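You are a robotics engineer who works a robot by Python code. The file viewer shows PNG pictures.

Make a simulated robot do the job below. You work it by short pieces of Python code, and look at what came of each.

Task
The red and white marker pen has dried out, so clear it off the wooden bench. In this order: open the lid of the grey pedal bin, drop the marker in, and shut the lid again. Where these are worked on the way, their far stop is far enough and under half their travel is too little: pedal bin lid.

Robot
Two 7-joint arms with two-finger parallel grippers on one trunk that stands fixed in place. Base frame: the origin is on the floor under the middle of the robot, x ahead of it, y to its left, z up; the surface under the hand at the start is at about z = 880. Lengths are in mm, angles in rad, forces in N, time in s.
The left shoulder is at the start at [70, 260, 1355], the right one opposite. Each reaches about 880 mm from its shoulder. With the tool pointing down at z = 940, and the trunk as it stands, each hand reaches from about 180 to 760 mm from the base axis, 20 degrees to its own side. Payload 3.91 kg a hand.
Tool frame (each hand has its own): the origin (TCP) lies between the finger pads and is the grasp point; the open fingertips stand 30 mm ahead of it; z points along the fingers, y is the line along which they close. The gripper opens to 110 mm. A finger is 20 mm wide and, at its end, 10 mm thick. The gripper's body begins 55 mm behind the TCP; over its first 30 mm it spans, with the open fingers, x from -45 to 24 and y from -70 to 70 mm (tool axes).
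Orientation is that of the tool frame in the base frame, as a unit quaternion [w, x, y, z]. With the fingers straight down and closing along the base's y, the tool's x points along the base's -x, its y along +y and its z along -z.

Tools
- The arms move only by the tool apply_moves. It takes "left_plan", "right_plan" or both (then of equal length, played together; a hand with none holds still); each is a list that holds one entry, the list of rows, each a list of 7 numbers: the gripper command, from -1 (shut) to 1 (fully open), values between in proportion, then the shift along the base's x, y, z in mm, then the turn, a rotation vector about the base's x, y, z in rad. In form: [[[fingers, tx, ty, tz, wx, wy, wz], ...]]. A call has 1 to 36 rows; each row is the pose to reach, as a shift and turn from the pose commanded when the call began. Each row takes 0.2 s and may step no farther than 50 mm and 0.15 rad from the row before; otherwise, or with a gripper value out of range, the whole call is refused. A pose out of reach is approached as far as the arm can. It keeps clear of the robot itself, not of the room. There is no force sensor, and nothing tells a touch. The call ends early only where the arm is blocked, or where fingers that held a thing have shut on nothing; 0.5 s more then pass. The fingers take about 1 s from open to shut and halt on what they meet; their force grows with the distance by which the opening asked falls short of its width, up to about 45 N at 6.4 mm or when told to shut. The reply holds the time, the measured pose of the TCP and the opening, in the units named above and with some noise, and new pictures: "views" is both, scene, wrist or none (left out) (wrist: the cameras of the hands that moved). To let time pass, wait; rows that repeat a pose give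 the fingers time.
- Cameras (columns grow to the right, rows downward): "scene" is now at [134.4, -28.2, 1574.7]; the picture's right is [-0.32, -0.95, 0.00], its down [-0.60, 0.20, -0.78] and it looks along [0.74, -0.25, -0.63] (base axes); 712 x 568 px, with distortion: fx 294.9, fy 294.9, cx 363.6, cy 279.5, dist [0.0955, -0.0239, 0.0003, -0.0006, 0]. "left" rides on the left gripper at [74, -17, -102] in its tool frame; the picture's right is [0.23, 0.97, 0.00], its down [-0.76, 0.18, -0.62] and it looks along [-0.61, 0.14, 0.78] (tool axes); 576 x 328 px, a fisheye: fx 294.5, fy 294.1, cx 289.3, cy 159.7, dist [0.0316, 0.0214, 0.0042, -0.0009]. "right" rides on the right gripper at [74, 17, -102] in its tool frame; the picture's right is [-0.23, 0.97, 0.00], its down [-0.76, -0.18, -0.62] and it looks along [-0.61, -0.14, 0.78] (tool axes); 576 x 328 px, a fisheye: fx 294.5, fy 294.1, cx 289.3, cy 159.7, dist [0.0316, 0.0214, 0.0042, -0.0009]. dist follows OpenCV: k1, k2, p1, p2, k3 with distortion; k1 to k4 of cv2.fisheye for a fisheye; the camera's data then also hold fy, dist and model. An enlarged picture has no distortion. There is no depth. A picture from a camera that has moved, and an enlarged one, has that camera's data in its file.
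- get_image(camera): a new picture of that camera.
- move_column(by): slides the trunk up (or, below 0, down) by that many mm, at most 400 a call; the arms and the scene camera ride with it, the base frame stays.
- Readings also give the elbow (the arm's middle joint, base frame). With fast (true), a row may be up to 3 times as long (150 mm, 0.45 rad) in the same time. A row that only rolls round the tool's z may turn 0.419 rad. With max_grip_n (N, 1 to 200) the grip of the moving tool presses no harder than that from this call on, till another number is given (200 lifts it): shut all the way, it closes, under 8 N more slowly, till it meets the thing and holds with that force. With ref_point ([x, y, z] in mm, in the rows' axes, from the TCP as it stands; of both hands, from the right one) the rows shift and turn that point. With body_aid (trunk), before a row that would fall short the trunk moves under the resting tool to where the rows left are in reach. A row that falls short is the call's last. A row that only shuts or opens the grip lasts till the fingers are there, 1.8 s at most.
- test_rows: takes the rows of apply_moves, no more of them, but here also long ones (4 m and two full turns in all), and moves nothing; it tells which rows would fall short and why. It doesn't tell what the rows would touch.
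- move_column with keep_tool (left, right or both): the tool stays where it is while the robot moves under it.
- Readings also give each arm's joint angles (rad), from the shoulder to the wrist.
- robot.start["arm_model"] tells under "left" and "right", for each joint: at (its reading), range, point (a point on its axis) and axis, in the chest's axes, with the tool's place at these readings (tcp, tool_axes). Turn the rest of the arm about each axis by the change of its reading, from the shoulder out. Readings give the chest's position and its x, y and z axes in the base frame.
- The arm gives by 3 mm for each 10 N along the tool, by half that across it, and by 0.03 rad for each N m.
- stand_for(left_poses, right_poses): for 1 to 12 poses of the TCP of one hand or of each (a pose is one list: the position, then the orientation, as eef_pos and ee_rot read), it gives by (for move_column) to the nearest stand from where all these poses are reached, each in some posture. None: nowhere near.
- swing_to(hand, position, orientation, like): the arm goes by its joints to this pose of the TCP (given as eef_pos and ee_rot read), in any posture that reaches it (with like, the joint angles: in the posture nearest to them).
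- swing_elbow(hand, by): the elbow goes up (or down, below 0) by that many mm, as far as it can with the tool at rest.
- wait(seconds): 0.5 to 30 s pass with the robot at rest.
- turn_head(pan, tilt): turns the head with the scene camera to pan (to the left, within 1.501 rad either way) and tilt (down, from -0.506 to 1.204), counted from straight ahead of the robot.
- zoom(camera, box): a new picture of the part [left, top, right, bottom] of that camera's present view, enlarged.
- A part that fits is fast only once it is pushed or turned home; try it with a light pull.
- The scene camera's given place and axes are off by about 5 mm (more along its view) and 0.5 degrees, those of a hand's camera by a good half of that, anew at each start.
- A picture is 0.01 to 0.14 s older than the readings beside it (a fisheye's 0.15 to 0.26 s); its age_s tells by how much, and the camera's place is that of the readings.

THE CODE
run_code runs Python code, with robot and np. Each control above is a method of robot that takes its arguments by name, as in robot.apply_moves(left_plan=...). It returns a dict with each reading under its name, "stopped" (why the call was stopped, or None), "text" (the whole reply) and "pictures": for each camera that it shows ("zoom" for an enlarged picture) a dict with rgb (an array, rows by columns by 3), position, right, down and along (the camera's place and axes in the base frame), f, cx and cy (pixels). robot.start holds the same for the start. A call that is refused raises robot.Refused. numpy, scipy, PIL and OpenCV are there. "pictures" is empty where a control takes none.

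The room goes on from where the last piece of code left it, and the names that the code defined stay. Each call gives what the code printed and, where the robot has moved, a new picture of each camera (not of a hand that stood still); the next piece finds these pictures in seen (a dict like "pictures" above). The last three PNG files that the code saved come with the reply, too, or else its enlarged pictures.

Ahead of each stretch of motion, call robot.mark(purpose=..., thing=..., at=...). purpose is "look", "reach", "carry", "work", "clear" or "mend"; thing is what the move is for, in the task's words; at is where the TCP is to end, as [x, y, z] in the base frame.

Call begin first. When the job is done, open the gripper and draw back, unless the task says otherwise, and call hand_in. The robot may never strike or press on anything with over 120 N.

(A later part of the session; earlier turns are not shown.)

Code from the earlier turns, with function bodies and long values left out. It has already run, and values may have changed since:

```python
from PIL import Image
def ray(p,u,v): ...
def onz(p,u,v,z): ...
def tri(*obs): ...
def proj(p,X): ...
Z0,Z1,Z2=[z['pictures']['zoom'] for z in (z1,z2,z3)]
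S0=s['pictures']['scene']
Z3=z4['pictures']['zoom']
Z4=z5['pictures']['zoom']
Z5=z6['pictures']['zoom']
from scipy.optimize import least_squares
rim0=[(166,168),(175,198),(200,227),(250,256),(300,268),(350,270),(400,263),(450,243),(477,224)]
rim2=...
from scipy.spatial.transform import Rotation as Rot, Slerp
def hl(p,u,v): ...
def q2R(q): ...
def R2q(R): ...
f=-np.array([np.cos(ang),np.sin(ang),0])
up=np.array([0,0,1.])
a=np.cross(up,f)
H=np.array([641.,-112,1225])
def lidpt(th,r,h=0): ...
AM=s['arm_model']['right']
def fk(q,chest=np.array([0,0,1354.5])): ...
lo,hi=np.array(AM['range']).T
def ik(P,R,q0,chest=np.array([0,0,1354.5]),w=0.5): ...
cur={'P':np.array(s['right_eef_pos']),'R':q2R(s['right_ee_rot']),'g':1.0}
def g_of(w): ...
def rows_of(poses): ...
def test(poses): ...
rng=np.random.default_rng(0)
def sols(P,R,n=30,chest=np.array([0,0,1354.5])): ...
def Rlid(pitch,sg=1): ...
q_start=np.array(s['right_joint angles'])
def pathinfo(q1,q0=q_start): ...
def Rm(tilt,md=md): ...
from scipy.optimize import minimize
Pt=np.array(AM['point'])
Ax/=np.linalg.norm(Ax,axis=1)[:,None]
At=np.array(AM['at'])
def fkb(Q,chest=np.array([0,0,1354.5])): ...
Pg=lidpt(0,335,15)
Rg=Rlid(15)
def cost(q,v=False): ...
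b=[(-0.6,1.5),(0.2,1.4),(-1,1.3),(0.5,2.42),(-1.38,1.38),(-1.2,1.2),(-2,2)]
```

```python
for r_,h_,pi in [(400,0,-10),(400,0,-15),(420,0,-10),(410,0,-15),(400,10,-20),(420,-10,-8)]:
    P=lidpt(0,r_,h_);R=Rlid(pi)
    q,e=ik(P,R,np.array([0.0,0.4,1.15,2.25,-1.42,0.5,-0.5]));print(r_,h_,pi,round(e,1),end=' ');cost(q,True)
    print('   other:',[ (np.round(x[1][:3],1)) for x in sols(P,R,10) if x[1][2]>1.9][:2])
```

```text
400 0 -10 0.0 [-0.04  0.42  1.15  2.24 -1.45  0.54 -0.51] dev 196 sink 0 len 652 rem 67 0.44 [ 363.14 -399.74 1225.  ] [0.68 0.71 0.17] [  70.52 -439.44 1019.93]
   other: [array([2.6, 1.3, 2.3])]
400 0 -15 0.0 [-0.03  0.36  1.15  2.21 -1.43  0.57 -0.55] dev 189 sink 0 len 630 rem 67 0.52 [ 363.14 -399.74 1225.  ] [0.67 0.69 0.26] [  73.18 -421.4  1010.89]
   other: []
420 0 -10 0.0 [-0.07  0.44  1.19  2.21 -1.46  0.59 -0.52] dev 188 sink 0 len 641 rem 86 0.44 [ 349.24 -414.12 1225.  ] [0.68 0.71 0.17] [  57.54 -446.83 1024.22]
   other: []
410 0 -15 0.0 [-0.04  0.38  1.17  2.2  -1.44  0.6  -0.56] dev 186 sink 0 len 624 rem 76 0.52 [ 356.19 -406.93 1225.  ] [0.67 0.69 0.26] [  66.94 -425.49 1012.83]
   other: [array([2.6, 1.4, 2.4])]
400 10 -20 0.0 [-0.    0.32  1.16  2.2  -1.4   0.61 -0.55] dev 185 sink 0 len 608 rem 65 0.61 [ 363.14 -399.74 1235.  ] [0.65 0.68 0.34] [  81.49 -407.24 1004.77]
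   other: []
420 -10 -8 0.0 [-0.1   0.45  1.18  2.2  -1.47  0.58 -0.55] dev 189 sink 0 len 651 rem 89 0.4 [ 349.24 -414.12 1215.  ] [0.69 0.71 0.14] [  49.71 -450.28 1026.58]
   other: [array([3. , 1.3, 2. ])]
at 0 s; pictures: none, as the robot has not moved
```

```python
Ppre=lidpt(0,420,5);Rpre=Rlid(-10)
qpre,e=ik(Ppre,Rpre,np.array([-0.08,0.45,1.18,2.21,-1.42,0.59,-0.5]));cost(qpre,True)
Q=q_start+np.linspace(0,1,13)[:,None]*(qpre-q_start)
ps,Rs,E=fkb(Q)
print(np.c_[ps,Rs[:,:,2],E,np.hypot(ps[:,0]-552,ps[:,1]+202),np.hypot(E[:,0]-552,E[:,1]+202)])
print(proj(S0,np.c_[E[6:,:2],np.full(7,950)]))
```

```text
[-0.09  0.45  1.18  2.22 -1.42  0.6  -0.5 ] dev 191 sink 0 len 646 rem 86 0.44 [ 349.24 -414.12 1230.  ] [0.68 0.71 0.17] [  52.67 -451.54 1027.15]
[[ 356.36 -368.58 1600.53    0.      0.     -1.    200.24 -171.21 1699.89
   256.95  353.11]
 [ 364.04 -423.58 1522.23   -0.31   -0.03   -0.95  280.63 -196.29 1663.86
   290.56  271.43]
 [ 345.91 -468.79 1456.01   -0.6    -0.03   -0.8   349.92 -221.46 1608.01
   337.12  203.01]
 [ 311.52 -503.05 1410.32   -0.84   -0.01   -0.55  403.12 -246.57 1536.02
   385.31  155.41]
 [ 272.85 -525.83 1388.24   -0.97    0.04   -0.22  436.45 -271.5  1452.8
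   427.53  134.84]
 [ 241.65 -537.25 1386.96   -0.98    0.11    0.13  447.72 -296.12 1364.1
   456.85  140.47]
 [ 226.67 -538.09 1398.61   -0.86    0.2     0.46  436.42 -320.31 1276.
   467.76  165.4 ]
 [ 231.79 -529.63 1412.27   -0.62    0.3     0.72  403.74 -343.98 1194.41
   458.13  205.28]
 [ 255.11 -513.6  1416.57   -0.31    0.4     0.86  352.42 -367.03 1124.6
   430.39  258.97]
 [ 289.52 -491.97 1402.43    0.03    0.5     0.86  286.5  -389.38 1070.83
   391.13  324.96]
 [ 324.32 -466.85 1365.16    0.34    0.59    0.73  210.94 -410.95 1035.99
   349.26  399.98]
 [ 347.68 -440.29 1305.61    0.57    0.66    0.48  131.16 -431.69 1021.48
   313.89  479.44]
 [ 349.24 -414.12 1230.      0.68    0.71    0.17   52.67 -451.54 1027.15
   293.44  558.21]]
[[442.43 386.59]
 [459.72 396.67]
 [483.55 416.  ]
 [515.64 445.81]
 [558.12 487.86]
 [612.75 543.42]
 [677.98 610.13]]
at 0 s; pictures: none, as the robot has not moved
```

```python
def fkall(Q,chest=np.array([0,0,1354.5])):
    n=len(Q);R=np.tile(np.eye(3),(n,1,1));T=np.zeros((n,3));J=[]
    for i in range(7):
        J.append(R@Pt[i]+T+chest)
        M=Rot.from_rotvec(Ax[i]*(Q[:,i]-At[i])[:,None]).as_matrix()
        T=T+np.einsum('nij,nj->ni',R,Pt[i]-M@Pt[i]);R=R@M
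    return R@np.array(AM['tcp'])+T+chest,R@np.array(AM['tool_axes']).T,J
def dbin(X):
    return np.hypot(np.maximum(0,np.hypot(X[:,0]-552,X[:,1]+202)-145),np.maximum(0,X[:,2]-1260))
def cost(q,v=False):
    Q=q_start+np.linspace(0,1,25)[:,None]*(q-q_start)
    ps,Rs,J=fkall(Q);d=ps[-1]-ps[0];L=np.linalg.norm(d);d/=L
    tt=np.clip((ps-ps[0])@d,0,L);dev=np.linalg.norm(ps-ps[0]-tt[:,None]*d,axis=1).max()
    sink=min(ps[0,2],ps[-1,2])-ps[:,2].min()
    ln=np.linalg.norm(np.diff(ps,axis=0),axis=1).sum();rem=np.linalg.norm(ps[-1]-Pg)
    an=(Rot.from_matrix(Rs[-1])*Rg.inv()).magnitude()
    RR=Rot.from_matrix(Rs);turn=(RR[1:]*RR[:-1].inv()).magnitude().sum()
    ce=min(dbin(J[3]).min(),dbin((J[3]+J[4])/2).min(),dbin(J[5]).min());ct=dbin(ps).min()
    if v: print(q,'dev',round(dev),'sink',round(sink),'len',round(ln),'rem',round(rem),round(turn,2),round(an,2),'clr',round(ce),round(ct),ps[-1],Rs[-1][:,2],J[3][-1])
    return ln+rem*1.1+120*an+60*turn+20*max(0,dev-180)+20*max(0,sink-30)+10*max(0,130-ce)+10*max(0,100-ct)
b=[(-0.6,2.6),(0.2,1.3),(-1.8,1.3),(0.5,2.42),(-1.38,1.38),(-1.2,1.4),(-2,2)]
for k in range(14):
    r=minimize(cost,[rng.uniform(*x) for x in b],bounds=b,method='SLSQP',options={'maxiter':200});print(round(cost(r.x,True)))
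```

```text
[2.6  0.2  1.3  2.42 1.38 0.95 0.05] dev 135 sink 3 len 477 rem 219 2.83 0.78 clr 425 265 [ 227.51 -435.76 1332.18] [ 0.32  0.48 -0.82] [ 250.88 -364.7  1671.55]
982
[ 0.58  0.77  0.98  2.27 -1.36  1.36 -0.21] dev 178 sink 22 len 617 rem 249 2.86 1.2 clr 130 262 [ 230.66 -356.45 1414.34] [-0.2   0.98  0.02] [ 223.2  -542.86 1152.78]
1206
[2.6  0.2  1.3  2.42 1.38 0.95 0.05] dev 135 sink 3 len 477 rem 219 2.83 0.78 clr 425 265 [ 227.51 -435.76 1332.18] [ 0.32  0.48 -0.82] [ 250.88 -364.7  1671.55]
982
[1.58 0.2  0.74 2.02 1.34 1.4  2.  ] dev 84 sink 0 len 380 rem 346 1.27 2.81 clr 130 344 [ 150.77 -490.81 1426.2 ] [-0.85  0.32 -0.41] [ 436.33 -355.94 1380.99]
1175
[2.6  0.2  1.3  2.42 1.38 0.95 0.05] dev 135 sink 3 len 477 rem 219 2.83 0.78 clr 425 265 [ 227.51 -435.76 1332.18] [ 0.32  0.48 -0.82] [ 250.88 -364.7  1671.55]
982
[ 1.63  0.23  1.01  2.35 -1.38  1.4   0.63] dev 164 sink 30 len 471 rem 378 2.13 1.7 clr 147 332 [ 142.05 -307.95 1504.42] [-0.54  0.8  -0.25] [ 430.57 -372.53 1392.43]
1218
[ 1.06  0.54  1.09  2.42 -1.38  1.4   0.72] dev 174 sink 25 len 541 rem 299 2.86 1.12 clr 130 298 [ 188.98 -322.58 1440.57] [-0.28  0.96 -0.06] [ 348.24 -478.05 1216.03]
1176
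[0.65 0.73 0.18 1.54 1.38 1.4  1.55] dev 144 sink 0 len 530 rem 298 2.57 1.75 clr 130 328 [ 320.31 -532.35 1461.28] [-0.49  0.52  0.7 ] [ 262.1  -516.59 1150.99]
1223
[ 0.5   0.81  0.65  0.96 -1.3   1.35 -0.31] dev 180 sink 0 len 599 rem 298 3.42 1.49 clr 130 302 [ 459.24 -627.69 1342.23] [0.21 0.42 0.88] [ 209.9  -546.66 1148.5 ]
1310
[2.6  0.2  1.3  2.42 1.38 0.95 0.05] dev 135 sink 3 len 477 rem 219 2.83 0.78 clr 425 265 [ 227.51 -435.76 1332.18] [ 0.32  0.48 -0.82] [ 250.88 -364.7  1671.55]
982
[2.6  0.2  1.3  2.42 1.38 0.95 0.05] dev 135 sink 3 len 477 rem 219 2.83 0.78 clr 425 265 [ 227.51 -435.76 1332.18] [ 0.32  0.48 -0.82] [ 250.88 -364.7  1671.55]
982
[2.6  0.2  1.3  2.42 1.38 0.95 0.05] dev 135 sink 3 len 477 rem 219 2.83 0.78 clr 425 265 [ 227.51 -435.76 1332.18] [ 0.32  0.48 -0.82] [ 250.88 -364.7  1671.55]
982
[2.6  0.2  1.3  2.42 1.38 0.95 0.05] dev 135 sink 3 len 477 rem 219 2.83 0.78 clr 425 265 [ 227.51 -435.76 1332.18] [ 0.32  0.48 -0.82] [ 250.88 -364.7  1671.55]
982
[0.49 0.8  0.06 1.67 1.38 1.4  1.41] dev 180 sink 0 len 584 rem 252 2.64 1.66 clr 130 283 [ 322.1  -488.58 1434.68] [-0.45  0.59  0.67] [ 221.03 -533.35 1138.53]
1219
at 0 s; pictures: none, as the robot has not moved
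```

```python
def interp(A,B,n):
    sl=Slerp([0,1],Rot.concatenate([A[2],B[2]]))
    return [(A[0]+(B[0]-A[0])*t,A[1]+(B[1]-A[1])*t,sl(t)) for t in np.arange(1,n+1)/n]
now=(1,cur['P'],cur['R'])
print('down');test(interp(now,(1,cur['P']+[0,0,-350],cur['R']),7))
for p0,p1 in [(30,55),(40,65),(50,75)]:
    pre=(0,lidpt(0,340,25),Rlid(p0))
    poses=interp(now,pre,8)
    for th in (0,15,30,45,60,70,80):
        R=Rlid(p0+(p1-p0)*th/80);poses.append((0,lidpt(th,262)-R.apply([0,0,20]),R))
    print(p0,p1);test(poses)
    mid=(0,np.array([340,-420,1380.]),Rot.from_rotvec([0,0,0.8])*cur['R'])
    print(' via');test(interp(now,mid,4)+interp(mid,pre,4)+poses[8:])
```

```text
down
right hand would fall short: row 1, 2, 3, 4, 5, 6, 7 (row 1: joint 5, 6 at its end (1 is at the shoulder); short by 27.0 mm and 0.0 rad; another posture of the arm reaches the last pose; with body_aid the robot looks for a place from which the rows are in reach)
30 55
right hand would fall short: row 1, 2, 3, 4, 5, 6, 7, 8, 9, 10, 11, 12, 13, 14, 15 (row 1: joint 5, 6 at its end (1 is at the shoulder); short by 33.0 mm and 0.227 rad; another posture of the arm reaches the last pose; with body_aid the robot looks for a place from which the rows are in reach)
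 via
right hand would fall short: row 1, 2, 3, 4, 5, 6, 7, 8, 9, 10, 11, 12, 13, 14, 15 (row 1: joint 5, 6 at its end (1 is at the shoulder); short by 33.0 mm and 0.122 rad; another posture of the arm reaches the last pose; with body_aid the robot looks for a place from which the rows are in reach)
40 65
right hand would fall short: row 1, 2, 3, 4, 5, 6, 7, 8, 9, 10, 11, 12, 13, 14, 15 (row 1: joint 5, 6 at its end (1 is at the shoulder); short by 32.0 mm and 0.209 rad; another posture of the arm reaches the last pose; with body_aid the robot looks for a place from which the rows are in reach)
 via
right hand would fall short: row 1, 2, 3, 4, 5, 6, 7, 8, 9, 10, 11, 12, 13, 14, 15 (row 1: joint 5, 6 at its end (1 is at the shoulder); short by 33.0 mm and 0.122 rad; another posture of the arm reaches the last pose; with body_aid the robot looks for a place from which the rows are in reach)
50 75
right hand would fall short: row 1, 2, 3, 4, 5, 6, 7, 8, 9, 10, 11, 12, 13, 14, 15 (row 1: joint 5, 6 at its end (1 is at the shoulder); short by 31.0 mm and 0.209 rad; another posture of the arm reaches the last pose; with body_aid the robot looks for a place from which the rows are in reach)
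 via
right hand would fall short: row 1, 2, 3, 4, 5, 6, 7, 8, 9, 10, 11, 12, 13, 14, 15 (row 1: joint 5, 6 at its end (1 is at the shoulder); short by 33.0 mm and 0.122 rad; another posture of the arm reaches the last pose; with body_aid the robot looks for a place from which the rows are in reach)
at 0 s; pictures: scene
```

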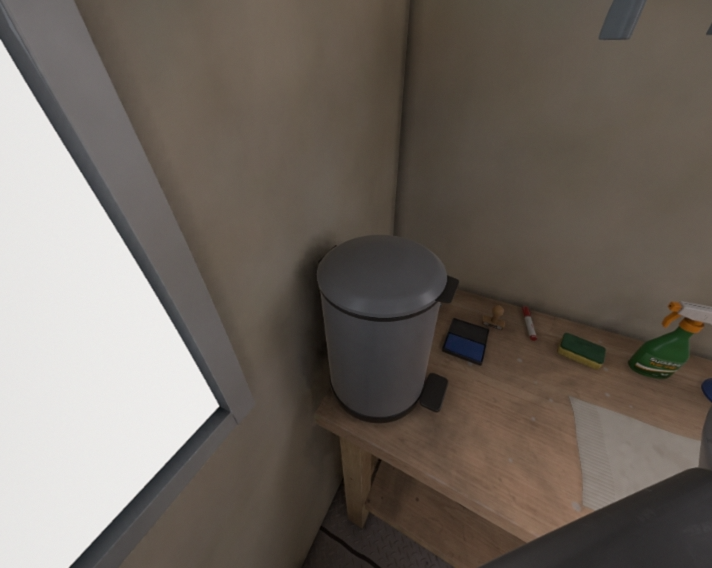

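```python
def seg(q0,q1,chest=np.array([0,0,1354.5])):
    Q=q0+np.linspace(0,1,17)[:,None]*(q1-q0)
    ps,Rs,J=fkall(Q,chest);d=ps[-1]-ps[0];L=np.linalg.norm(d);d/=L
    tt=np.clip((ps-ps[0])@d,0,L);dev=np.linalg.norm(ps-ps[0]-tt[:,None]*d,axis=1).max()
    sink=min(ps[0,2],ps[-1,2])-ps[:,2].min()
    ln=np.linalg.norm(np.diff(ps,axis=0),axis=1).sum()
    RR=Rot.from_matrix(Rs);turn=(RR[1:]*RR[:-1].inv()).magnitude().sum()
    ce=min(dbin(J[3]).min(),dbin((J[3]+J[4])/2).min(),dbin(J[5]).min());ct=dbin(ps).min()
    body=min(np.hypot(ps[:,0]-50,np.minimum(0,ps[:,1]+260)).min(),400)
    return dict(dev=dev,sink=sink,ln=ln,turn=turn,ce=ce,ct=ct,body=body,P=ps[-1],z=Rs[-1][:,2],E=J[3][-1])
Ppre=lidpt(0,375,25);Rpre=Rlid(10)
qpre,e=ik(Ppre,Rpre,np.array([0.0,0.75,1.0,2.4,-1.36,0.35,-0.2]));print(qpre,e)
def cost2(q,v=False):
    A=seg(q_start,q);B=seg(q,qpre);c=0
    for S in (A,B):
        c+=S['ln']+80*S['turn']+20*max(0,S['dev']-150)+20*max(0,S['sink']-25)+10*max(0,140-S['ce'])+10*max(0,70-S['ct'])+10*max(0,260-S['body'])
        if v: print('   ',{k:np.round(x,1) for k,x in S.items()})
    c+=40*(np.abs(q-q_start).max()+np.abs(q-qpre).max())
    return c
b=list(zip(lo+0.06,hi-0.06))
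res=[]
for k in range(8):
    r=minimize(cost2,(q_start+qpre)/2+rng.normal(0,0.4,7),bounds=b,method='SLSQP',options={'maxiter':200});res.append((r.fun,r.x))
for c,q in sorted(res,key=lambda t:t[0])[:4]: print(round(c),q);cost2(q,True)
flip=Rot.from_rotvec([0,0,np.pi])
for tilt in (30,40,50):
  for zc in (1354.5,1280):
    print(tilt,zc)
    for F in (Rot.identity(),flip):
        so=sols(np.array([575,-718,890.]),Rm(tilt)*F,6,chest=np.array([0,0,zc]))
        for e,q in so[:2]: print('  ',q,e)
```

```text
[-0.04  0.74  1.    2.39 -1.39  0.37 -0.18] 5.9915525883600424e-05
1225 [ 1.78  0.31  1.11  1.51 -1.41  1.95 -0.08]
    {'dev': np.float64(67.0), 'sink': np.float64(25.0), 'ln': np.float64(322.0), 'turn': np.float64(1.1), 'ce': np.float64(206.7), 'ct': np.float64(341.4), 'body': np.float64(325.0), 'P': array([ 202. , -565.7, 1513.8]), 'z': array([-0.8,  0.1, -0.5]), 'E': array([ 411.1, -402.5, 1440.9])}
    {'dev': np.float64(99.9), 'sink': np.float64(0.0), 'ln': np.float64(454.6), 'turn': np.float64(3.0), 'ce': np.float64(140.0), 'ct': np.float64(103.4), 'body': np.float64(278.4), 'P': array([ 380.5, -381.8, 1250. ]), 'z': array([ 0.7,  0.7, -0.2]), 'E': array([  75.1, -534.9, 1092.6])}
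1227 [ 1.78  0.31  1.11  1.53 -1.38  1.94 -0.02]
    {'dev': np.float64(68.3), 'sink': np.float64(25.0), 'ln': np.float64(324.1), 'turn': np.float64(1.1), 'ce': np.float64(206.2), 'ct': np.float64(340.7), 'body': np.float64(325.0), 'P': array([ 198.3, -562.4, 1511.8]), 'z': array([-0.8,  0.2, -0.5]), 'E': array([ 411.2, -402.7, 1440.2])}
    {'dev': np.float64(101.1), 'sink': np.float64(0.0), 'ln': np.float64(455.2), 'turn': np.float64(3.0), 'ce': np.float64(140.0), 'ct': np.float64(103.4), 'body': np.float64(275.9), 'P': array([ 380.5, -381.8, 1250. ]), 'z': array([ 0.7,  0.7, -0.2]), 'E': array([  75.1, -534.9, 1092.6])}
1234 [ 0.91  0.65  0.36  1.83 -1.05  1.89 -0.83]
    {'dev': np.float64(147.5), 'sink': np.float64(4.3), 'ln': np.float64(485.9), 'turn': np.float64(1.8), 'ce': np.float64(140.0), 'ct': np.float64(287.0), 'body': np.float64(275.1), 'P': array([ 280.9, -415.7, 1465.6]), 'z': array([-0.9,  0.4,  0.1]), 'E': array([ 320.5, -497.4, 1196.2])}
    {'dev': np.float64(63.7), 'sink': np.float64(0.0), 'ln': np.float64(283.9), 'turn': np.float64(2.2), 'ce': np.float64(230.3), 'ct': np.float64(93.7), 'body': np.float64(268.9), 'P': array([ 380.5, -381.8, 1250. ]), 'z': array([ 0.7,  0.7, -0.2]), 'E': array([  75.1, -534.9, 1092.6])}
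1242 [ 1.73  0.35  1.11  1.61 -1.41  1.95 -0.01]
    {'dev': np.float64(76.7), 'sink': np.float64(25.0), 'ln': np.float64(344.3), 'turn': np.float64(1.2), 'ce': np.float64(198.7), 'ct': np.float64(334.9), 'body': np.float64(319.2), 'P': array([ 179.4, -551.8, 1494.3]), 'z': array([-0.8,  0.3, -0.5]), 'E': array([ 408.6, -417.5, 1422.9])}
    {'dev': np.float64(108.4), 'sink': np.float64(0.0), 'ln': np.float64(455.8), 'turn': np.float64(2.8), 'ce': np.float64(147.9), 'ct': np.float64(103.4), 'body': np.float64(261.7), 'P': array([ 380.5, -381.8, 1250. ]), 'z': array([ 0.7,  0.7, -0.2]), 'E': array([  75.1, -534.9, 1092.6])}
30 1354.5
   [ 0.86  0.93 -1.03  0.62 -0.68 -0.2   1.57] [ 267.37 -548.75 1206.67]
   [ 1.18  0.95 -2.01  0.73 -0.41  0.07  2.2 ] [ 289.42 -551.85 1250.27]
   [ 0.62  0.46  0.73  0.78 -0.05 -1.02  2.89] [ 281.23 -445.64 1099.49]
   [ 0.6   0.76  0.01  0.63 -0.65 -0.69 -2.32] [ 249.9  -522.44 1147.31]
30 1280
   [ 0.6   0.49  0.69  1.02 -0.24 -1.25 -0.02] [ 272.3  -454.38 1024.24]
   [ 0.58  0.81  0.15  0.86 -0.87 -0.88  0.97] [ 237.11 -537.79 1082.32]
   [ 0.58  0.52  0.65  1.   -0.37 -1.23 -3.  ] [ 264.74 -465.72 1027.25]
   [ 1.1   0.33  1.33  0.84  0.91 -0.78  1.44] [ 382.64 -412.14 1127.65]
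40 1354.5
   [ 0.45  0.52  0.56  0.88 -0.32 -0.81  0.2 ] [ 233.51 -462.12 1077.85]
   [ 0.55  0.95 -0.6   0.85 -0.48 -0.39  1.38] [ 214.77 -557.29 1167.83]
   [ 0.52  0.42  0.76  0.9  -0.17 -0.87  3.  ] [ 255.7  -433.3  1072.38]
   [ 0.66  0.31  1.04  0.91  0.09 -0.89  2.47] [ 297.59 -400.09 1084.92]
40 1280
   [ 0.95  1.18 -1.31  1.1  -0.52 -0.32  1.88] [ 214.4  -598.57 1186.51]
   [ 0.55  0.38  0.81  1.14 -0.14 -1.12  2.92] [ 268.9  -420.5   999.32]
   [ 1.13  0.24  1.57  1.06  0.7  -0.77  1.3 ] [ 395.6  -380.13 1126.25]
50 1354.5
   [ 0.33  0.84 -0.24  0.95 -0.26 -0.43  1.08] [ 181.35 -537.69 1120.69]
   [ 0.37  0.91 -0.44  0.96 -0.23 -0.4   1.24] [ 184.06 -550.81 1138.61]
   [ 0.45  0.37  0.82  0.96 -0.22 -0.68  3.  ] [ 240.21 -418.33 1054.4 ]
   [ 0.8   0.2   1.49  0.97  0.04 -0.75  2.  ] [ 333.63 -367.49 1103.47]
50 1280
   [ 0.45  0.37  0.81  1.2  -0.28 -0.92 -0.05] [ 240.24 -417.86  979.67]
   [ 0.37  0.48  0.64  1.19 -0.38 -0.86  0.26] [ 210.83 -452.32  984.52]
   [ 0.43  1.11 -0.6   1.19 -0.35 -0.5  -1.61] [ 169.7  -591.47 1123.79]
   [ 0.53  1.16 -0.8   1.2  -0.32 -0.47 -1.5 ] [ 175.92 -597.63 1142.13]
at 0 s; pictures: none, as the robot has not moved
```

```python
qvia=np.array([1.74,0.36,1.12,1.56,-1.38,1.88,-0.04]);cost2(qvia,True)
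Pv,Rv,_=fk(qvia)
L=lambda x:[float(v) for v in x]
def upd(r):
    cur['Pm']=np.array(r['right_eef_pos']);cur['Rm']=q2R(r['right_ee_rot']);cur['q']=np.array(r['right_joint angles']);cur['chest']=np.array(r['chest position'])
    print('t',r['clock'],'P',cur['Pm'],'w',r['right_grip_width'],'q',cur['q'],'elbow',r['right_elbow'],'chest',cur['chest'],'stopped',r['stopped'])
robot.mark(purpose='reach',thing='pedal bin lid',at=L(Ppre))
r=robot.swing_to(hand='right',position=L(Pv),orientation=R2q(Rv),like=L(qvia));print(r['text']);upd(r)
S=seg(cur['q'],qpre);print(S)
if S['ce']>120 and S['dev']<150 and S['ct']>70 and not r['stopped']:
    r=robot.swing_to(hand='right',position=L(Ppre),orientation=R2q(Rpre),like=L(qpre));print(r['text']);upd(r)
    cur['P']=Ppre.copy();cur['R']=Rpre
```

```text
{'dev': np.float64(79.1), 'sink': np.float64(31.4), 'ln': np.float64(349.6), 'turn': np.float64(1.2), 'ce': np.float64(202.8), 'ct': np.float64(338.9), 'body': np.float64(325.0), 'P': array([ 179.4, -559.8, 1509.6]), 'z': array([-0.9,  0.3, -0.4]), 'E': array([ 407. , -419.7, 1425.9])}
    {'dev': np.float64(106.0), 'sink': np.float64(0.0), 'ln': np.float64(461.7), 'turn': np.float64(2.8), 'ce': np.float64(150.5), 'ct': np.float64(103.4), 'body': np.float64(273.0), 'P': array([ 380.5, -381.8, 1250. ]), 'z': array([ 0.7,  0.7, -0.2]), 'E': array([  75.1, -534.9, 1092.6])}
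clock: 2.5
left_eef_pos: [69.1, 273.7, 480.0]
left_ee_rot: [0.046, 0.108, 0.993, 0.003]
left_grip_width: 109.8
left_joint angles: [-0.215, 0.061, -0.201, 0.428, 0.0, -0.115, -0.005]
left_elbow: [18.9, 279.9, 980.8]
right_eef_pos: [179.5, -558.9, 1508.8]
right_ee_rot: [-0.528, 0.197, 0.826, 0.026]
right_grip_width: 110.0
right_joint angles: [1.913, 0.208, 1.356, 1.6, -1.201, 1.693, 0.435]
right_elbow: [411.9, -370.7, 1483.3]
trunk travel left (down, up): [-865.0, 75.0]
chest position: [0.0, 0.6, 1354.4]
chest axes: [[1.0, 0.0, 0.0], [0.0, 1.0, -0.0002], [0.0, 0.0002, 1.0]]
head pan, tilt: [-0.323, 0.682]
t 2.5 P [ 179.5 -558.9 1508.8] w 110.0 q [ 1.91  0.21  1.36  1.6  -1.2   1.69  0.43] elbow [411.9, -370.7, 1483.3] chest [   0.     0.6 1354.4] stopped None
{'dev': np.float64(108.09853330460265), 'sink': np.float64(0.0), 'ln': np.float64(475.714597392572), 'turn': np.float64(2.96316722096165), 'ce': np.float64(120.76834975273002), 'ct': np.float64(103.43931278039679), 'body': np.float64(281.2989712096709), 'P': array([ 380.5 , -381.75, 1250.  ]), 'z': array([ 0.68,  0.71, -0.17]), 'E': array([  75.15, -534.94, 1092.64])}
clock: 8.3
left_eef_pos: [69.1, 273.5, 480.2]
left_ee_rot: [0.046, 0.108, 0.993, 0.003]
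left_grip_width: 109.8
left_joint angles: [-0.215, 0.061, -0.201, 0.428, 0.0, -0.115, -0.005]
left_elbow: [18.9, 279.9, 980.8]
right_eef_pos: [381.6, -380.5, 1249.4]
right_ee_rot: [-0.598, 0.71, -0.286, 0.24]
right_grip_width: 110.0
right_joint angles: [-0.874, 1.089, 1.007, 2.372, -0.511, 0.337, -0.232]
right_elbow: [-35.3, -606.8, 1242.2]
trunk travel left (down, up): [-865.0, 75.0]
chest position: [0.1, 0.2, 1354.5]
chest axes: [[1.0, 0.0, -0.0001], [0.0, 1.0, 0.0002], [0.0001, -0.0002, 1.0]]
head pan, tilt: [-0.323, 0.682]
t 8.3 P [ 381.6 -380.5 1249.4] w 110.0 q [-0.87  1.09  1.01  2.37 -0.51  0.34 -0.23] elbow [-35.3, -606.8, 1242.2] chest [   0.1    0.2 1354.5] stopped None
at 8 s; pictures: scene, right
```

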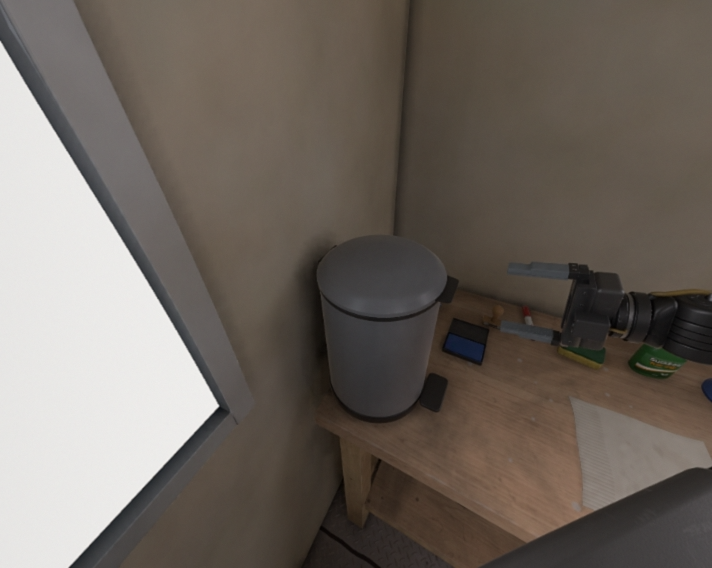

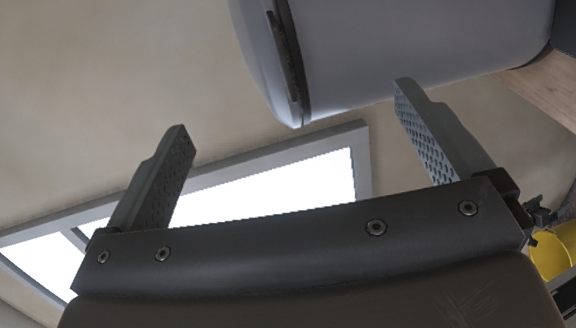

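```python
S1=seen['scene'];R1=seen['right']
def zoom(cam,box,name):
    p=robot.zoom(camera=cam,box=box)['pictures']['zoom'];Image.fromarray(p['rgb']).save(name+'.png');return p
Z6=zoom('right',[215,0,355,140],'z6')
Z7=zoom('scene',[480,245,610,355],'z7')
Z8=zoom('right',[436,0,576,140],'z8')
poses=[]
for th,pi in [(0,12),(15,16),(30,22),(45,29),(60,37),(70,43),(80,50)]:
    R=Rlid(pi);poses.append((0,lidpt(th,262)-R.apply([0,0,20]),R))
test(poses);
```

```text
every row is in reach
at 8 s; pictures: scene, z6.png, z7.png, z8.png
```

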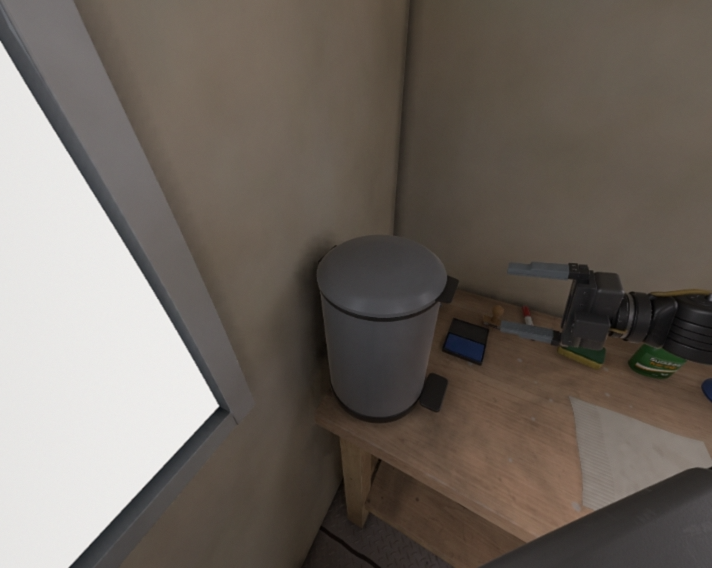

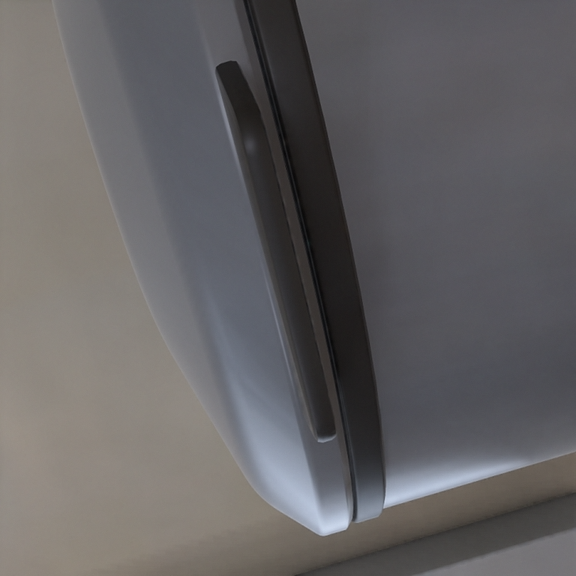

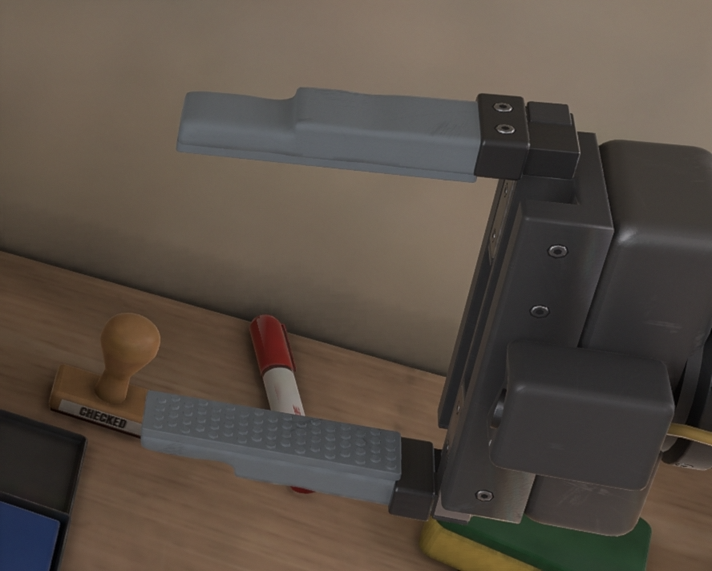

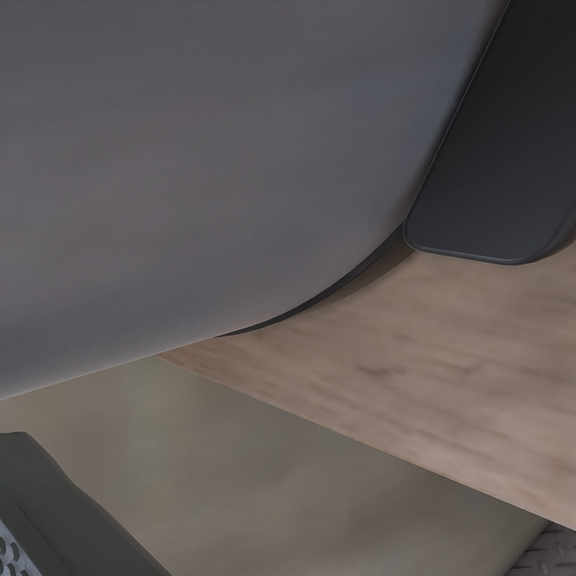

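```python
print(Z6['position'])
print('far root',tri((Z6,215,66),(Z2,141,323)))
print('near outer',tri((Z6,316,441),(Z2,183,217)),tri((Z6,316,441),(Z5,402,407)))
T=lambda v:cur['Pm']+cur['Rm'].apply(v)
print('finger px',proj(Z7,[T([-10,55,30]),T([10,55,30]),T([-10,-55,30]),T([10,-55,30])]),'seen (143,421),(149,391),(177,150)')
print('finger px hand',proj(R1,[T([10,55,30]),T([-10,55,30]),T([10,-55,30]),T([-10,-55,30])]))
def lc(X): X=np.array(X)-H; return np.array([X@f,X@a,X@up])
for nm,uv in [('root top',(215,66)),('root bot',(237,61)),('lid bottom',(254,58)),('ring top',(265,56)),('ring bottom',(305,48))]:
    o,d=ray(Z6,*uv);X0=tri((Z6,215,66),(Z2,141,323))[0];t=np.linalg.norm((X0-o)[:2])/np.linalg.norm(d[:2]);print(nm,o+t*d)
# silhouettes: tangent distance from lid centre
for uv in [(335,534),(368,519),(400,501),(570,455)]:
    o,d=hl(Z6,*uv);v=np.array([552,-202])-o;t=v@d;oo,dd=ray(Z6,*uv);print(uv,d[0]*v[1]-d[1]*v[0],oo+dd*t/np.linalg.norm(dd[:2]))
Z9=zoom('right',[360,55,440,135],'z9');Z10=zoom('right',[140,105,220,185],'z10')
```

```text
[ 362.5 -509.2 1251. ]
far root (array([ 499.99, -315.04, 1236.84]), [0.9, 0.9])
near outer (array([ 432.47, -279.34, 1236.82]), [0.8, 0.8]) (array([ 430.97, -278.96, 1235.8 ]), [1.2, 1.2])
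finger px [[143.33 423.87]
 [149.69 383.54]
 [182.64 148.15]
 [188.66 110.78]] seen (143,421),(149,391),(177,150)
finger px hand [[392.05  78.35]
 [393.55 111.88]
 [188.46 120.44]
 [202.16 148.85]]
root top [ 499.27 -314.53 1236.54]
root bot [ 499.07 -314.39 1232.12]
lid bottom [ 498.79 -314.19 1228.74]
ring top [ 498.62 -314.07 1226.55]
ring bottom [ 498.1  -313.71 1218.53]
(335, 534) -122.87878802130714 [ 431.7  -176.94 1233.  ]
(368, 519) -121.28001914779576 [ 433.39 -176.71 1221.57]
(400, 501) -118.68048503005724 [ 436.12 -176.37 1210.13]
(570, 455) -119.92697222612232 [ 434.81 -176.53 1154.23]
at 8 s; pictures: z9.png, z10.png
```

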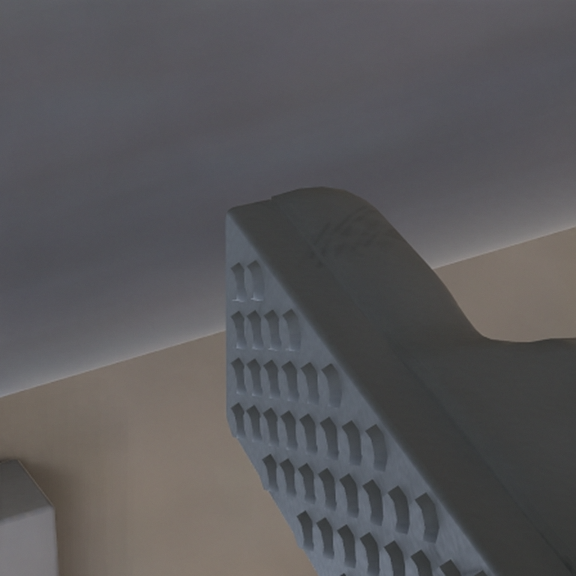

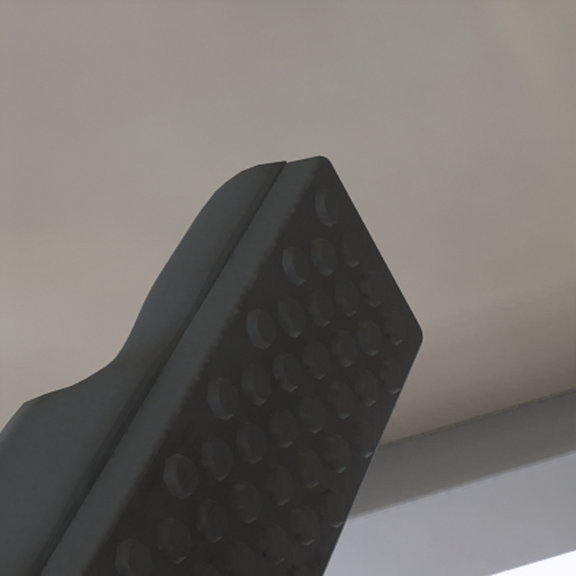

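```python
def corr(p,e):
    M=np.stack([p['right'],p['down'],p['along']],1);q=dict(p)
    q['position']=p['position']+M@e[:3];M2=M@Rot.from_rotvec(e[3:]).as_matrix()
    q['right'],q['down'],q['along']=M2.T;return q
OB={ # name: list of (cam kind, pic, u, v)
'tabnr':[('s',Z0,477,224),('h',Z2,211,229),('s',Z5,274,393)],
'tabfr':[('h',Z6,215,66),('h',Z2,141,323)],
'corner':[('s',Z0,162,520),('h',Z2,362,143)],
'mcap':[('s',Z1,377,190),('h',Z3,238,373)],
'mend':[('s',Z1,398,277),('h',Z3,249,288)],
'sp1':[('s',Z1,345,361),('h',Z3,320,213)],
'sp2':[('s',Z1,457,511),('h',Z3,280,61)],
'sp3':[('s',Z1,659,483),('h',Z3,103,71)],
'sp4':[('s',Z1,402,444),('h',Z3,300,128)],
'cloth':[('s',Z1,522,491),('h',Z3,222,73)],
'knob':[('s',Z1,266,172),('h',Z3,344,384)],
}
Pm0,Rm0=cur['Pm'].copy(),cur['Rm']
FO=[('h',Z9,227,209,1,1),('h',Z9,228,425,-1,1),('h',Z10,325,155,1,-1),('h',Z10,424,338,-1,-1),('s',Z7,143,421,-1,1),('s',Z7,149,391,1,1),('s',Z7,177,150,-1,-1)]
def bundle():
    names=list(OB);X0=np.concatenate([tri(*[o[1:] for o in OB[n]])[0] for n in names])
    def ang(k,p,u,v,X,E):
        q=corr(p,E[k]);return (proj(q,X)[0]-[u,v])/p['f']
    def res(x):
        E={'s':x[:6],'h':x[6:12]};hw,dz,dy=x[12:15];out=[x[:3]/[4,4,6],x[3:6]/0.007,x[6:9]/[2.5,2.5,3.5],x[9:12]/0.004,[(hw-9)/1.5,dz/1,dy/0.7]]
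        for i,n in enumerate(names):
            for k,p,u,v in OB[n]: out.append(ang(k,p,u,v,x[15+3*i:18+3*i],E)/(0.003 if n in('corner','mcap','mend') else 0.0012))
        for k,p,u,v,sx,sy in FO: out.append(ang(k,p,u,v,Pm0+Rm0.apply([sx*hw,sy*(55+dy),30+dz]),E)/0.003)
        return np.concatenate(out)
    r=least_squares(res,np.r_[np.zeros(12),9,0,0,X0],x_scale='jac')
    print('cost',r.cost,'scene',r.x[:3],np.degrees(r.x[3:6]),'hand',r.x[6:9],np.degrees(r.x[9:12]),r.x[12:15])
    for i,n in enumerate(names): print(n,r.x[15+3*i:18+3*i])
    return {'s':r.x[:6],'h':r.x[6:12]}
E=bundle()
cs=lambda p:corr(p,E['s']);ch=lambda p:corr(p,E['h'])
for z in (1225,1230,1235,1240):
  for P,pts in((cs(Z0),rim0),(ch(Z2),rim2)):
    X=np.array([onz(P,u,v,z) for u,v in pts])
    r=least_squares(lambda c:np.hypot(X[:,0]-c[0],X[:,1]-c[1])-c[2],[540,-220,110])
    print(z,r.x,np.abs(r.fun).max())
for z in (1220,1230,1240):
    print('hinge',onz(cs(Z4),118,316,z),onz(cs(Z4),271,176,z))
for uv in [(274,393),(424,391),(478,237),(376,175)]: print('tab',onz(cs(Z5),*uv,1236))
for uv in [(211,229),(170,223),(120,294),(141,323)]: print('tab',onz(ch(Z2),*uv,1236))
```

```text
cost 7.799430778517298 scene [ 1.73  1.51 -6.1 ] [ 0.38 -0.33  0.19] hand [ 1.44 -1.    4.3 ] [ 0.31 -0.09  0.03] [ 9.71 -0.1   0.42]
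tabnr [ 445.22 -260.7  1231.67]
tabfr [ 498.76 -314.87 1235.12]
corner [510.71 -25.87 872.52]
mcap [ 608.6  -732.26  882.48]
mend [ 534.3  -689.74  874.01]
sp1 [ 486.68 -601.97  868.67]
sp2 [ 367.45 -588.23  870.44]
sp3 [ 342.24 -732.86  865.7 ]
sp4 [ 418.36 -592.08  868.4 ]
cloth [ 364.48 -636.78  872.77]
knob [ 623.75 -621.16  925.09]
1225 [ 556.67 -202.26  122.49] 0.6099625586526116
1225 [ 560.35 -200.86  127.7 ] 1.8017459189833147
1230 [ 550.59 -199.79  120.75] 0.6013074445283308
1230 [ 557.47 -202.44  126.36] 1.7828643424956283
1235 [ 544.51 -197.32  119.01] 0.5926524212591602
1235 [ 554.58 -204.02  125.02] 1.7639827668405559
1240 [ 538.44 -194.84  117.27] 0.5839973756554286
1240 [ 551.7  -205.6   123.69] 1.745101191742478
hinge [ 641.88  -95.68 1220.  ] [ 690.84 -145.63 1220.  ]
hinge [ 627.52  -93.79 1230.  ] [ 675.1  -142.34 1230.  ]
hinge [ 613.15  -91.89 1240.  ] [ 659.37 -139.05 1240.  ]
tab [ 441.89 -257.73 1236.  ]
tab [ 433.07 -285.39 1236.  ]
tab [ 470.58 -321.17 1236.  ]
tab [ 495.79 -312.16 1236.  ]
tab [ 443.52 -261.73 1236.  ]
tab [ 433.52 -287.9  1236.  ]
tab [ 473.71 -326.84 1236.  ]
tab [ 498.5  -315.03 1236.  ]
at 8 s; pictures: none, as the robot has not moved
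```

```python
ang=np.radians(45.7);f=-np.array([np.cos(ang),np.sin(ang),0]);a=np.cross(up,f)
C=np.array([553,-204.4,1230.]);H=C-122*f
def cage(th,pitch,w=24,r=252,h=0):
    R=Rlid(pitch);return (g_of(w),lidpt(th,r,h)-R.apply([0,w/2,30]),R)
def go(poses,**kw):
    r=robot.apply_moves(right_plan=[rows_of(poses)],**kw);upd(r)
    if r['stopped']: print(r['text'])
    cur['g'],cur['P'],cur['R']=poses[-1][0],np.array(poses[-1][1]),poses[-1][2]
    print('err',cur['Pm']-cur['P'],np.degrees((cur['Rm']*cur['R'].inv()).as_rotvec()));return r
ease=lambda t:t*t*(3-2*t)
def line(A,B,n,g=None):
    sl=Slerp([0,1],Rot.concatenate([A[2],B[2]]))
    return [(B[0] if g is None else g,A[1]+(B[1]-A[1])*ease(t),sl(ease(t))) for t in np.arange(1,n+1)/n]
here=lambda:(cur['g'],cur['P'],cur['R'])
B=cage(0,6,24,252,-9);print(B[1])
robot.mark(purpose='reach',thing='pedal bin lid',at=L(B[1]))
r=go(line(here(),B,8))
Z11=zoom('right',[215,30,355,170],'z11');Z12=zoom('scene',[415,250,505,325],'z12')
```

```text
[ 442.24 -317.9  1236.07]
t 10.3 P [ 441.3 -317.5 1235.4] w 24.2 q [-0.49  1.31  0.33  2.37 -0.17  0.07 -0.3 ] elbow [54.7, -628.6, 1264.7] chest [   0.     0.1 1354.1] stopped None
err [-0.94  0.4  -0.67] [-0.09 -0.13  0.07]
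at 10 s; pictures: scene, right, z11.png, z12.png
```

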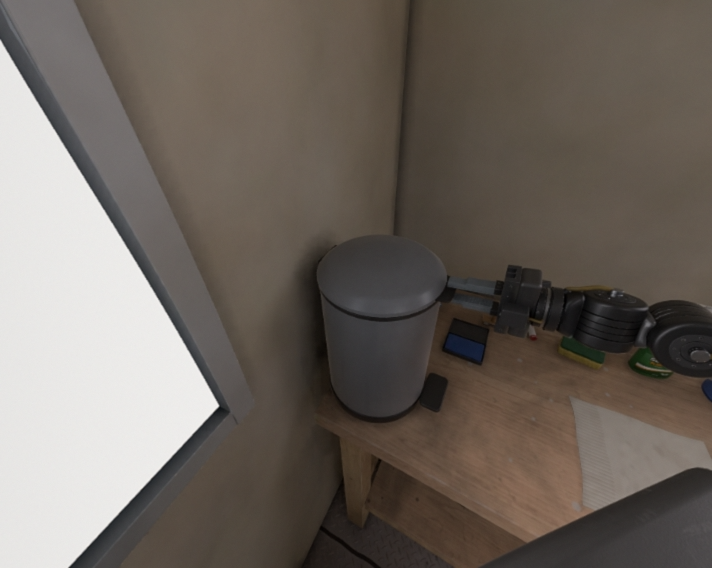

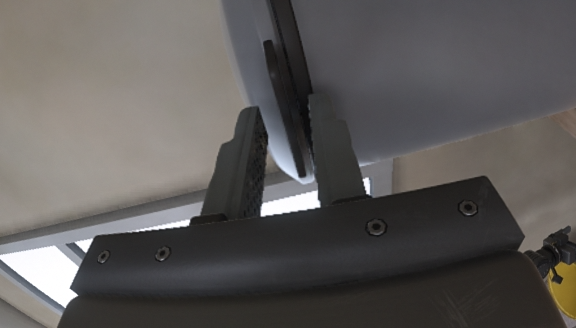

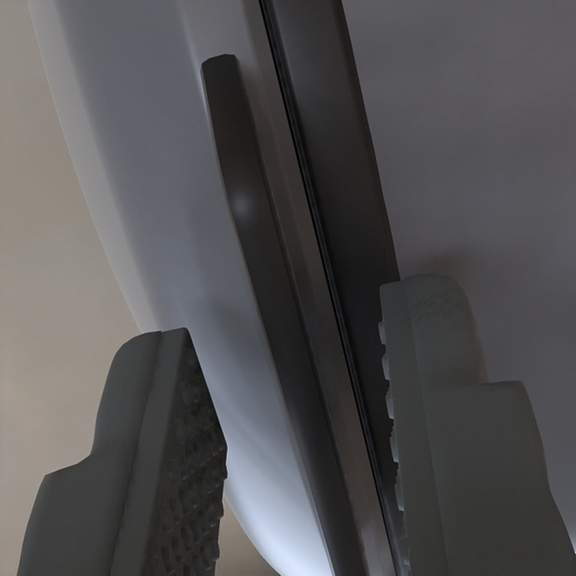

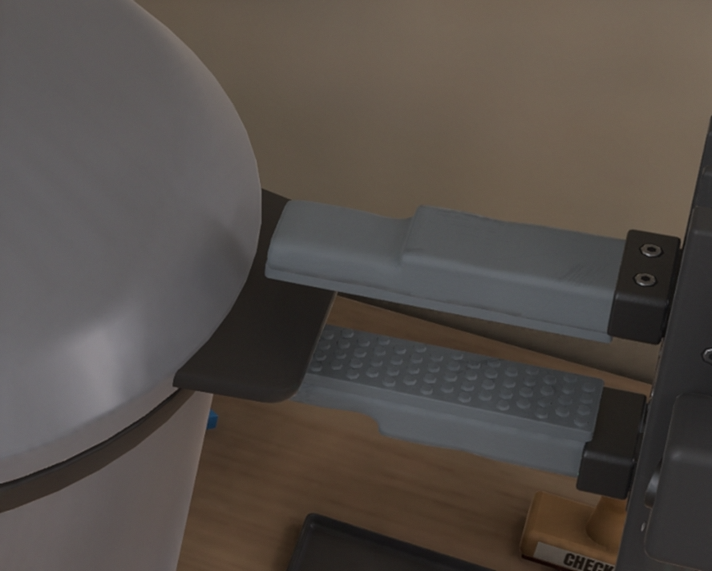

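```python
pit=lambda th:6+th*44/80
poses=[cage(th,pit(th),24,251.5) for th in -2+50*ease(np.arange(1,13)/12)]
test(poses+[cage(th,pit(th)) for th in (60,70,80,88)])
robot.mark(purpose='work',thing='pedal bin lid',at=L(poses[-1][1]))
r=go(poses)
Z13=zoom('right',[215,30,355,170],'z13');Z14=zoom('scene',[290,110,500,340],'z14')
```

```text
every row is in reach
t 13.1 P [ 506.7 -251.7 1442.6] w 24.3 q [-0.38  2.13  0.82  2.13 -0.54  0.27  0.59] elbow [167.3, -568.0, 1552.3] chest [   0.    -0.  1354.4] stopped None
err [-0.77 -0.65 -0.51] [-0.28  0.1   0.17]
at 13 s; pictures: scene, right, z13.png, z14.png
```

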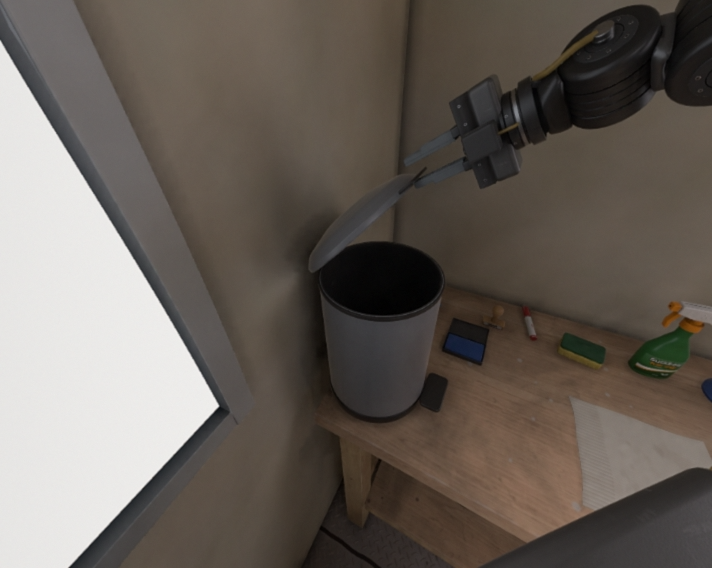

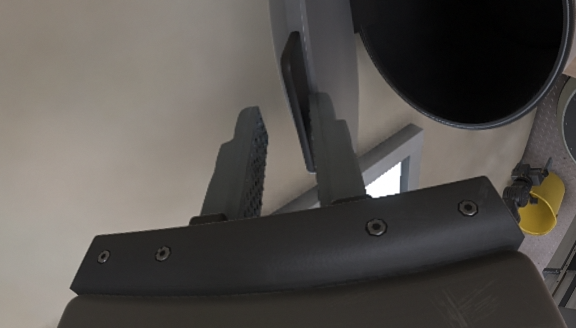

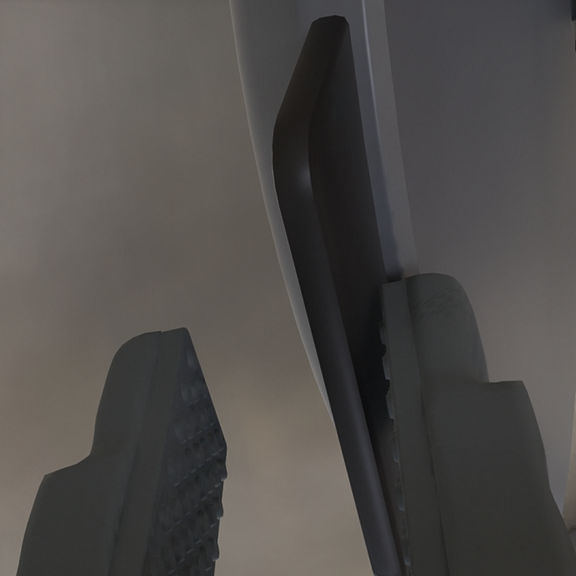

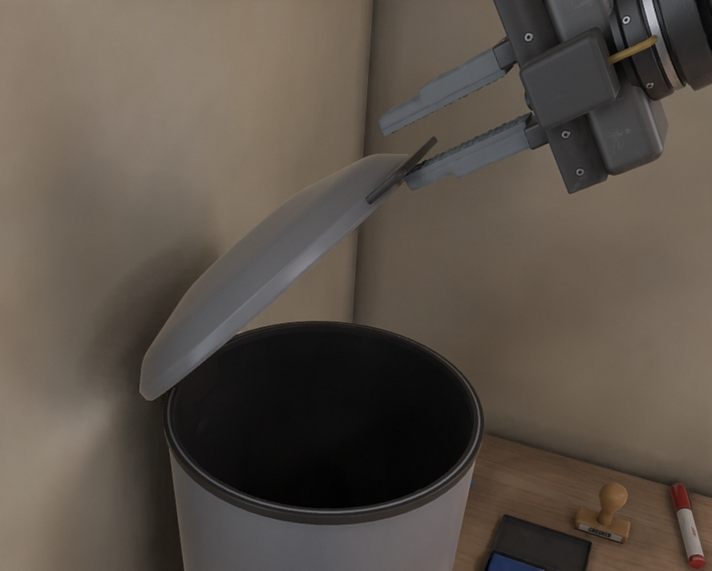

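```python
S2=seen['scene'];R2=seen['right']
def onpl(p,u,v,n,X0):
    o,d=ray(p,u,v);return o+d*((X0-o)@n)/(d@n)
def pol(X):
    v=lc(X);return np.array([np.hypot(v[0],v[2]),np.degrees(np.arctan2(v[2],v[0])),v[1]])
for p,uv in [(Z11,(201,64)),(Z11,(236,55)),(Z13,(311,22)),(Z13,(346,16))]:
    X=onpl(ch(p),*uv,a,H+38.5*a);print(X,lc(X),pol(X))
for uv in [(367,199),(369,204)]:
    X=onpl(cs(Z14),*uv,a,H-38.5*a);print(X,lc(X),pol(X))
print('frame corner',tri((cs(S0),237,422),(ch(R1),368,123),(ch(R2),424,128)))
Z15=zoom('scene',[295,195,395,295],'z15');Z16=zoom('right',[380,90,460,170],'z16');Z17=zoom('scene',[205,380,275,440],'z17')
```

```text
[ 497.93 -315.95 1236.35] [240.3   38.5    6.35] [240.38   1.51  38.5 ]
[ 497.76 -316.13 1232.09] [240.54  38.5    2.09] [240.55   0.5   38.5 ]
[ 554.12 -258.38 1414.26] [159.85  38.5  184.26] [243.93  49.06  38.5 ]
[ 551.91 -260.64 1411.45] [163.02  38.5  181.45] [243.93  48.06  38.5 ]
[ 499.95 -203.64 1408.9 ] [158.5 -38.5 178.9] [239.01  48.46 -38.5 ]
[ 498.97 -204.64 1406.2 ] [159.9 -38.5 176.2] [237.94  47.78 -38.5 ]
frame corner (array([ 452.  ,   97.71, 1059.21]), [10.1, 14.0, 7.5])
at 13 s; pictures: z15.png, z16.png, z17.png
```

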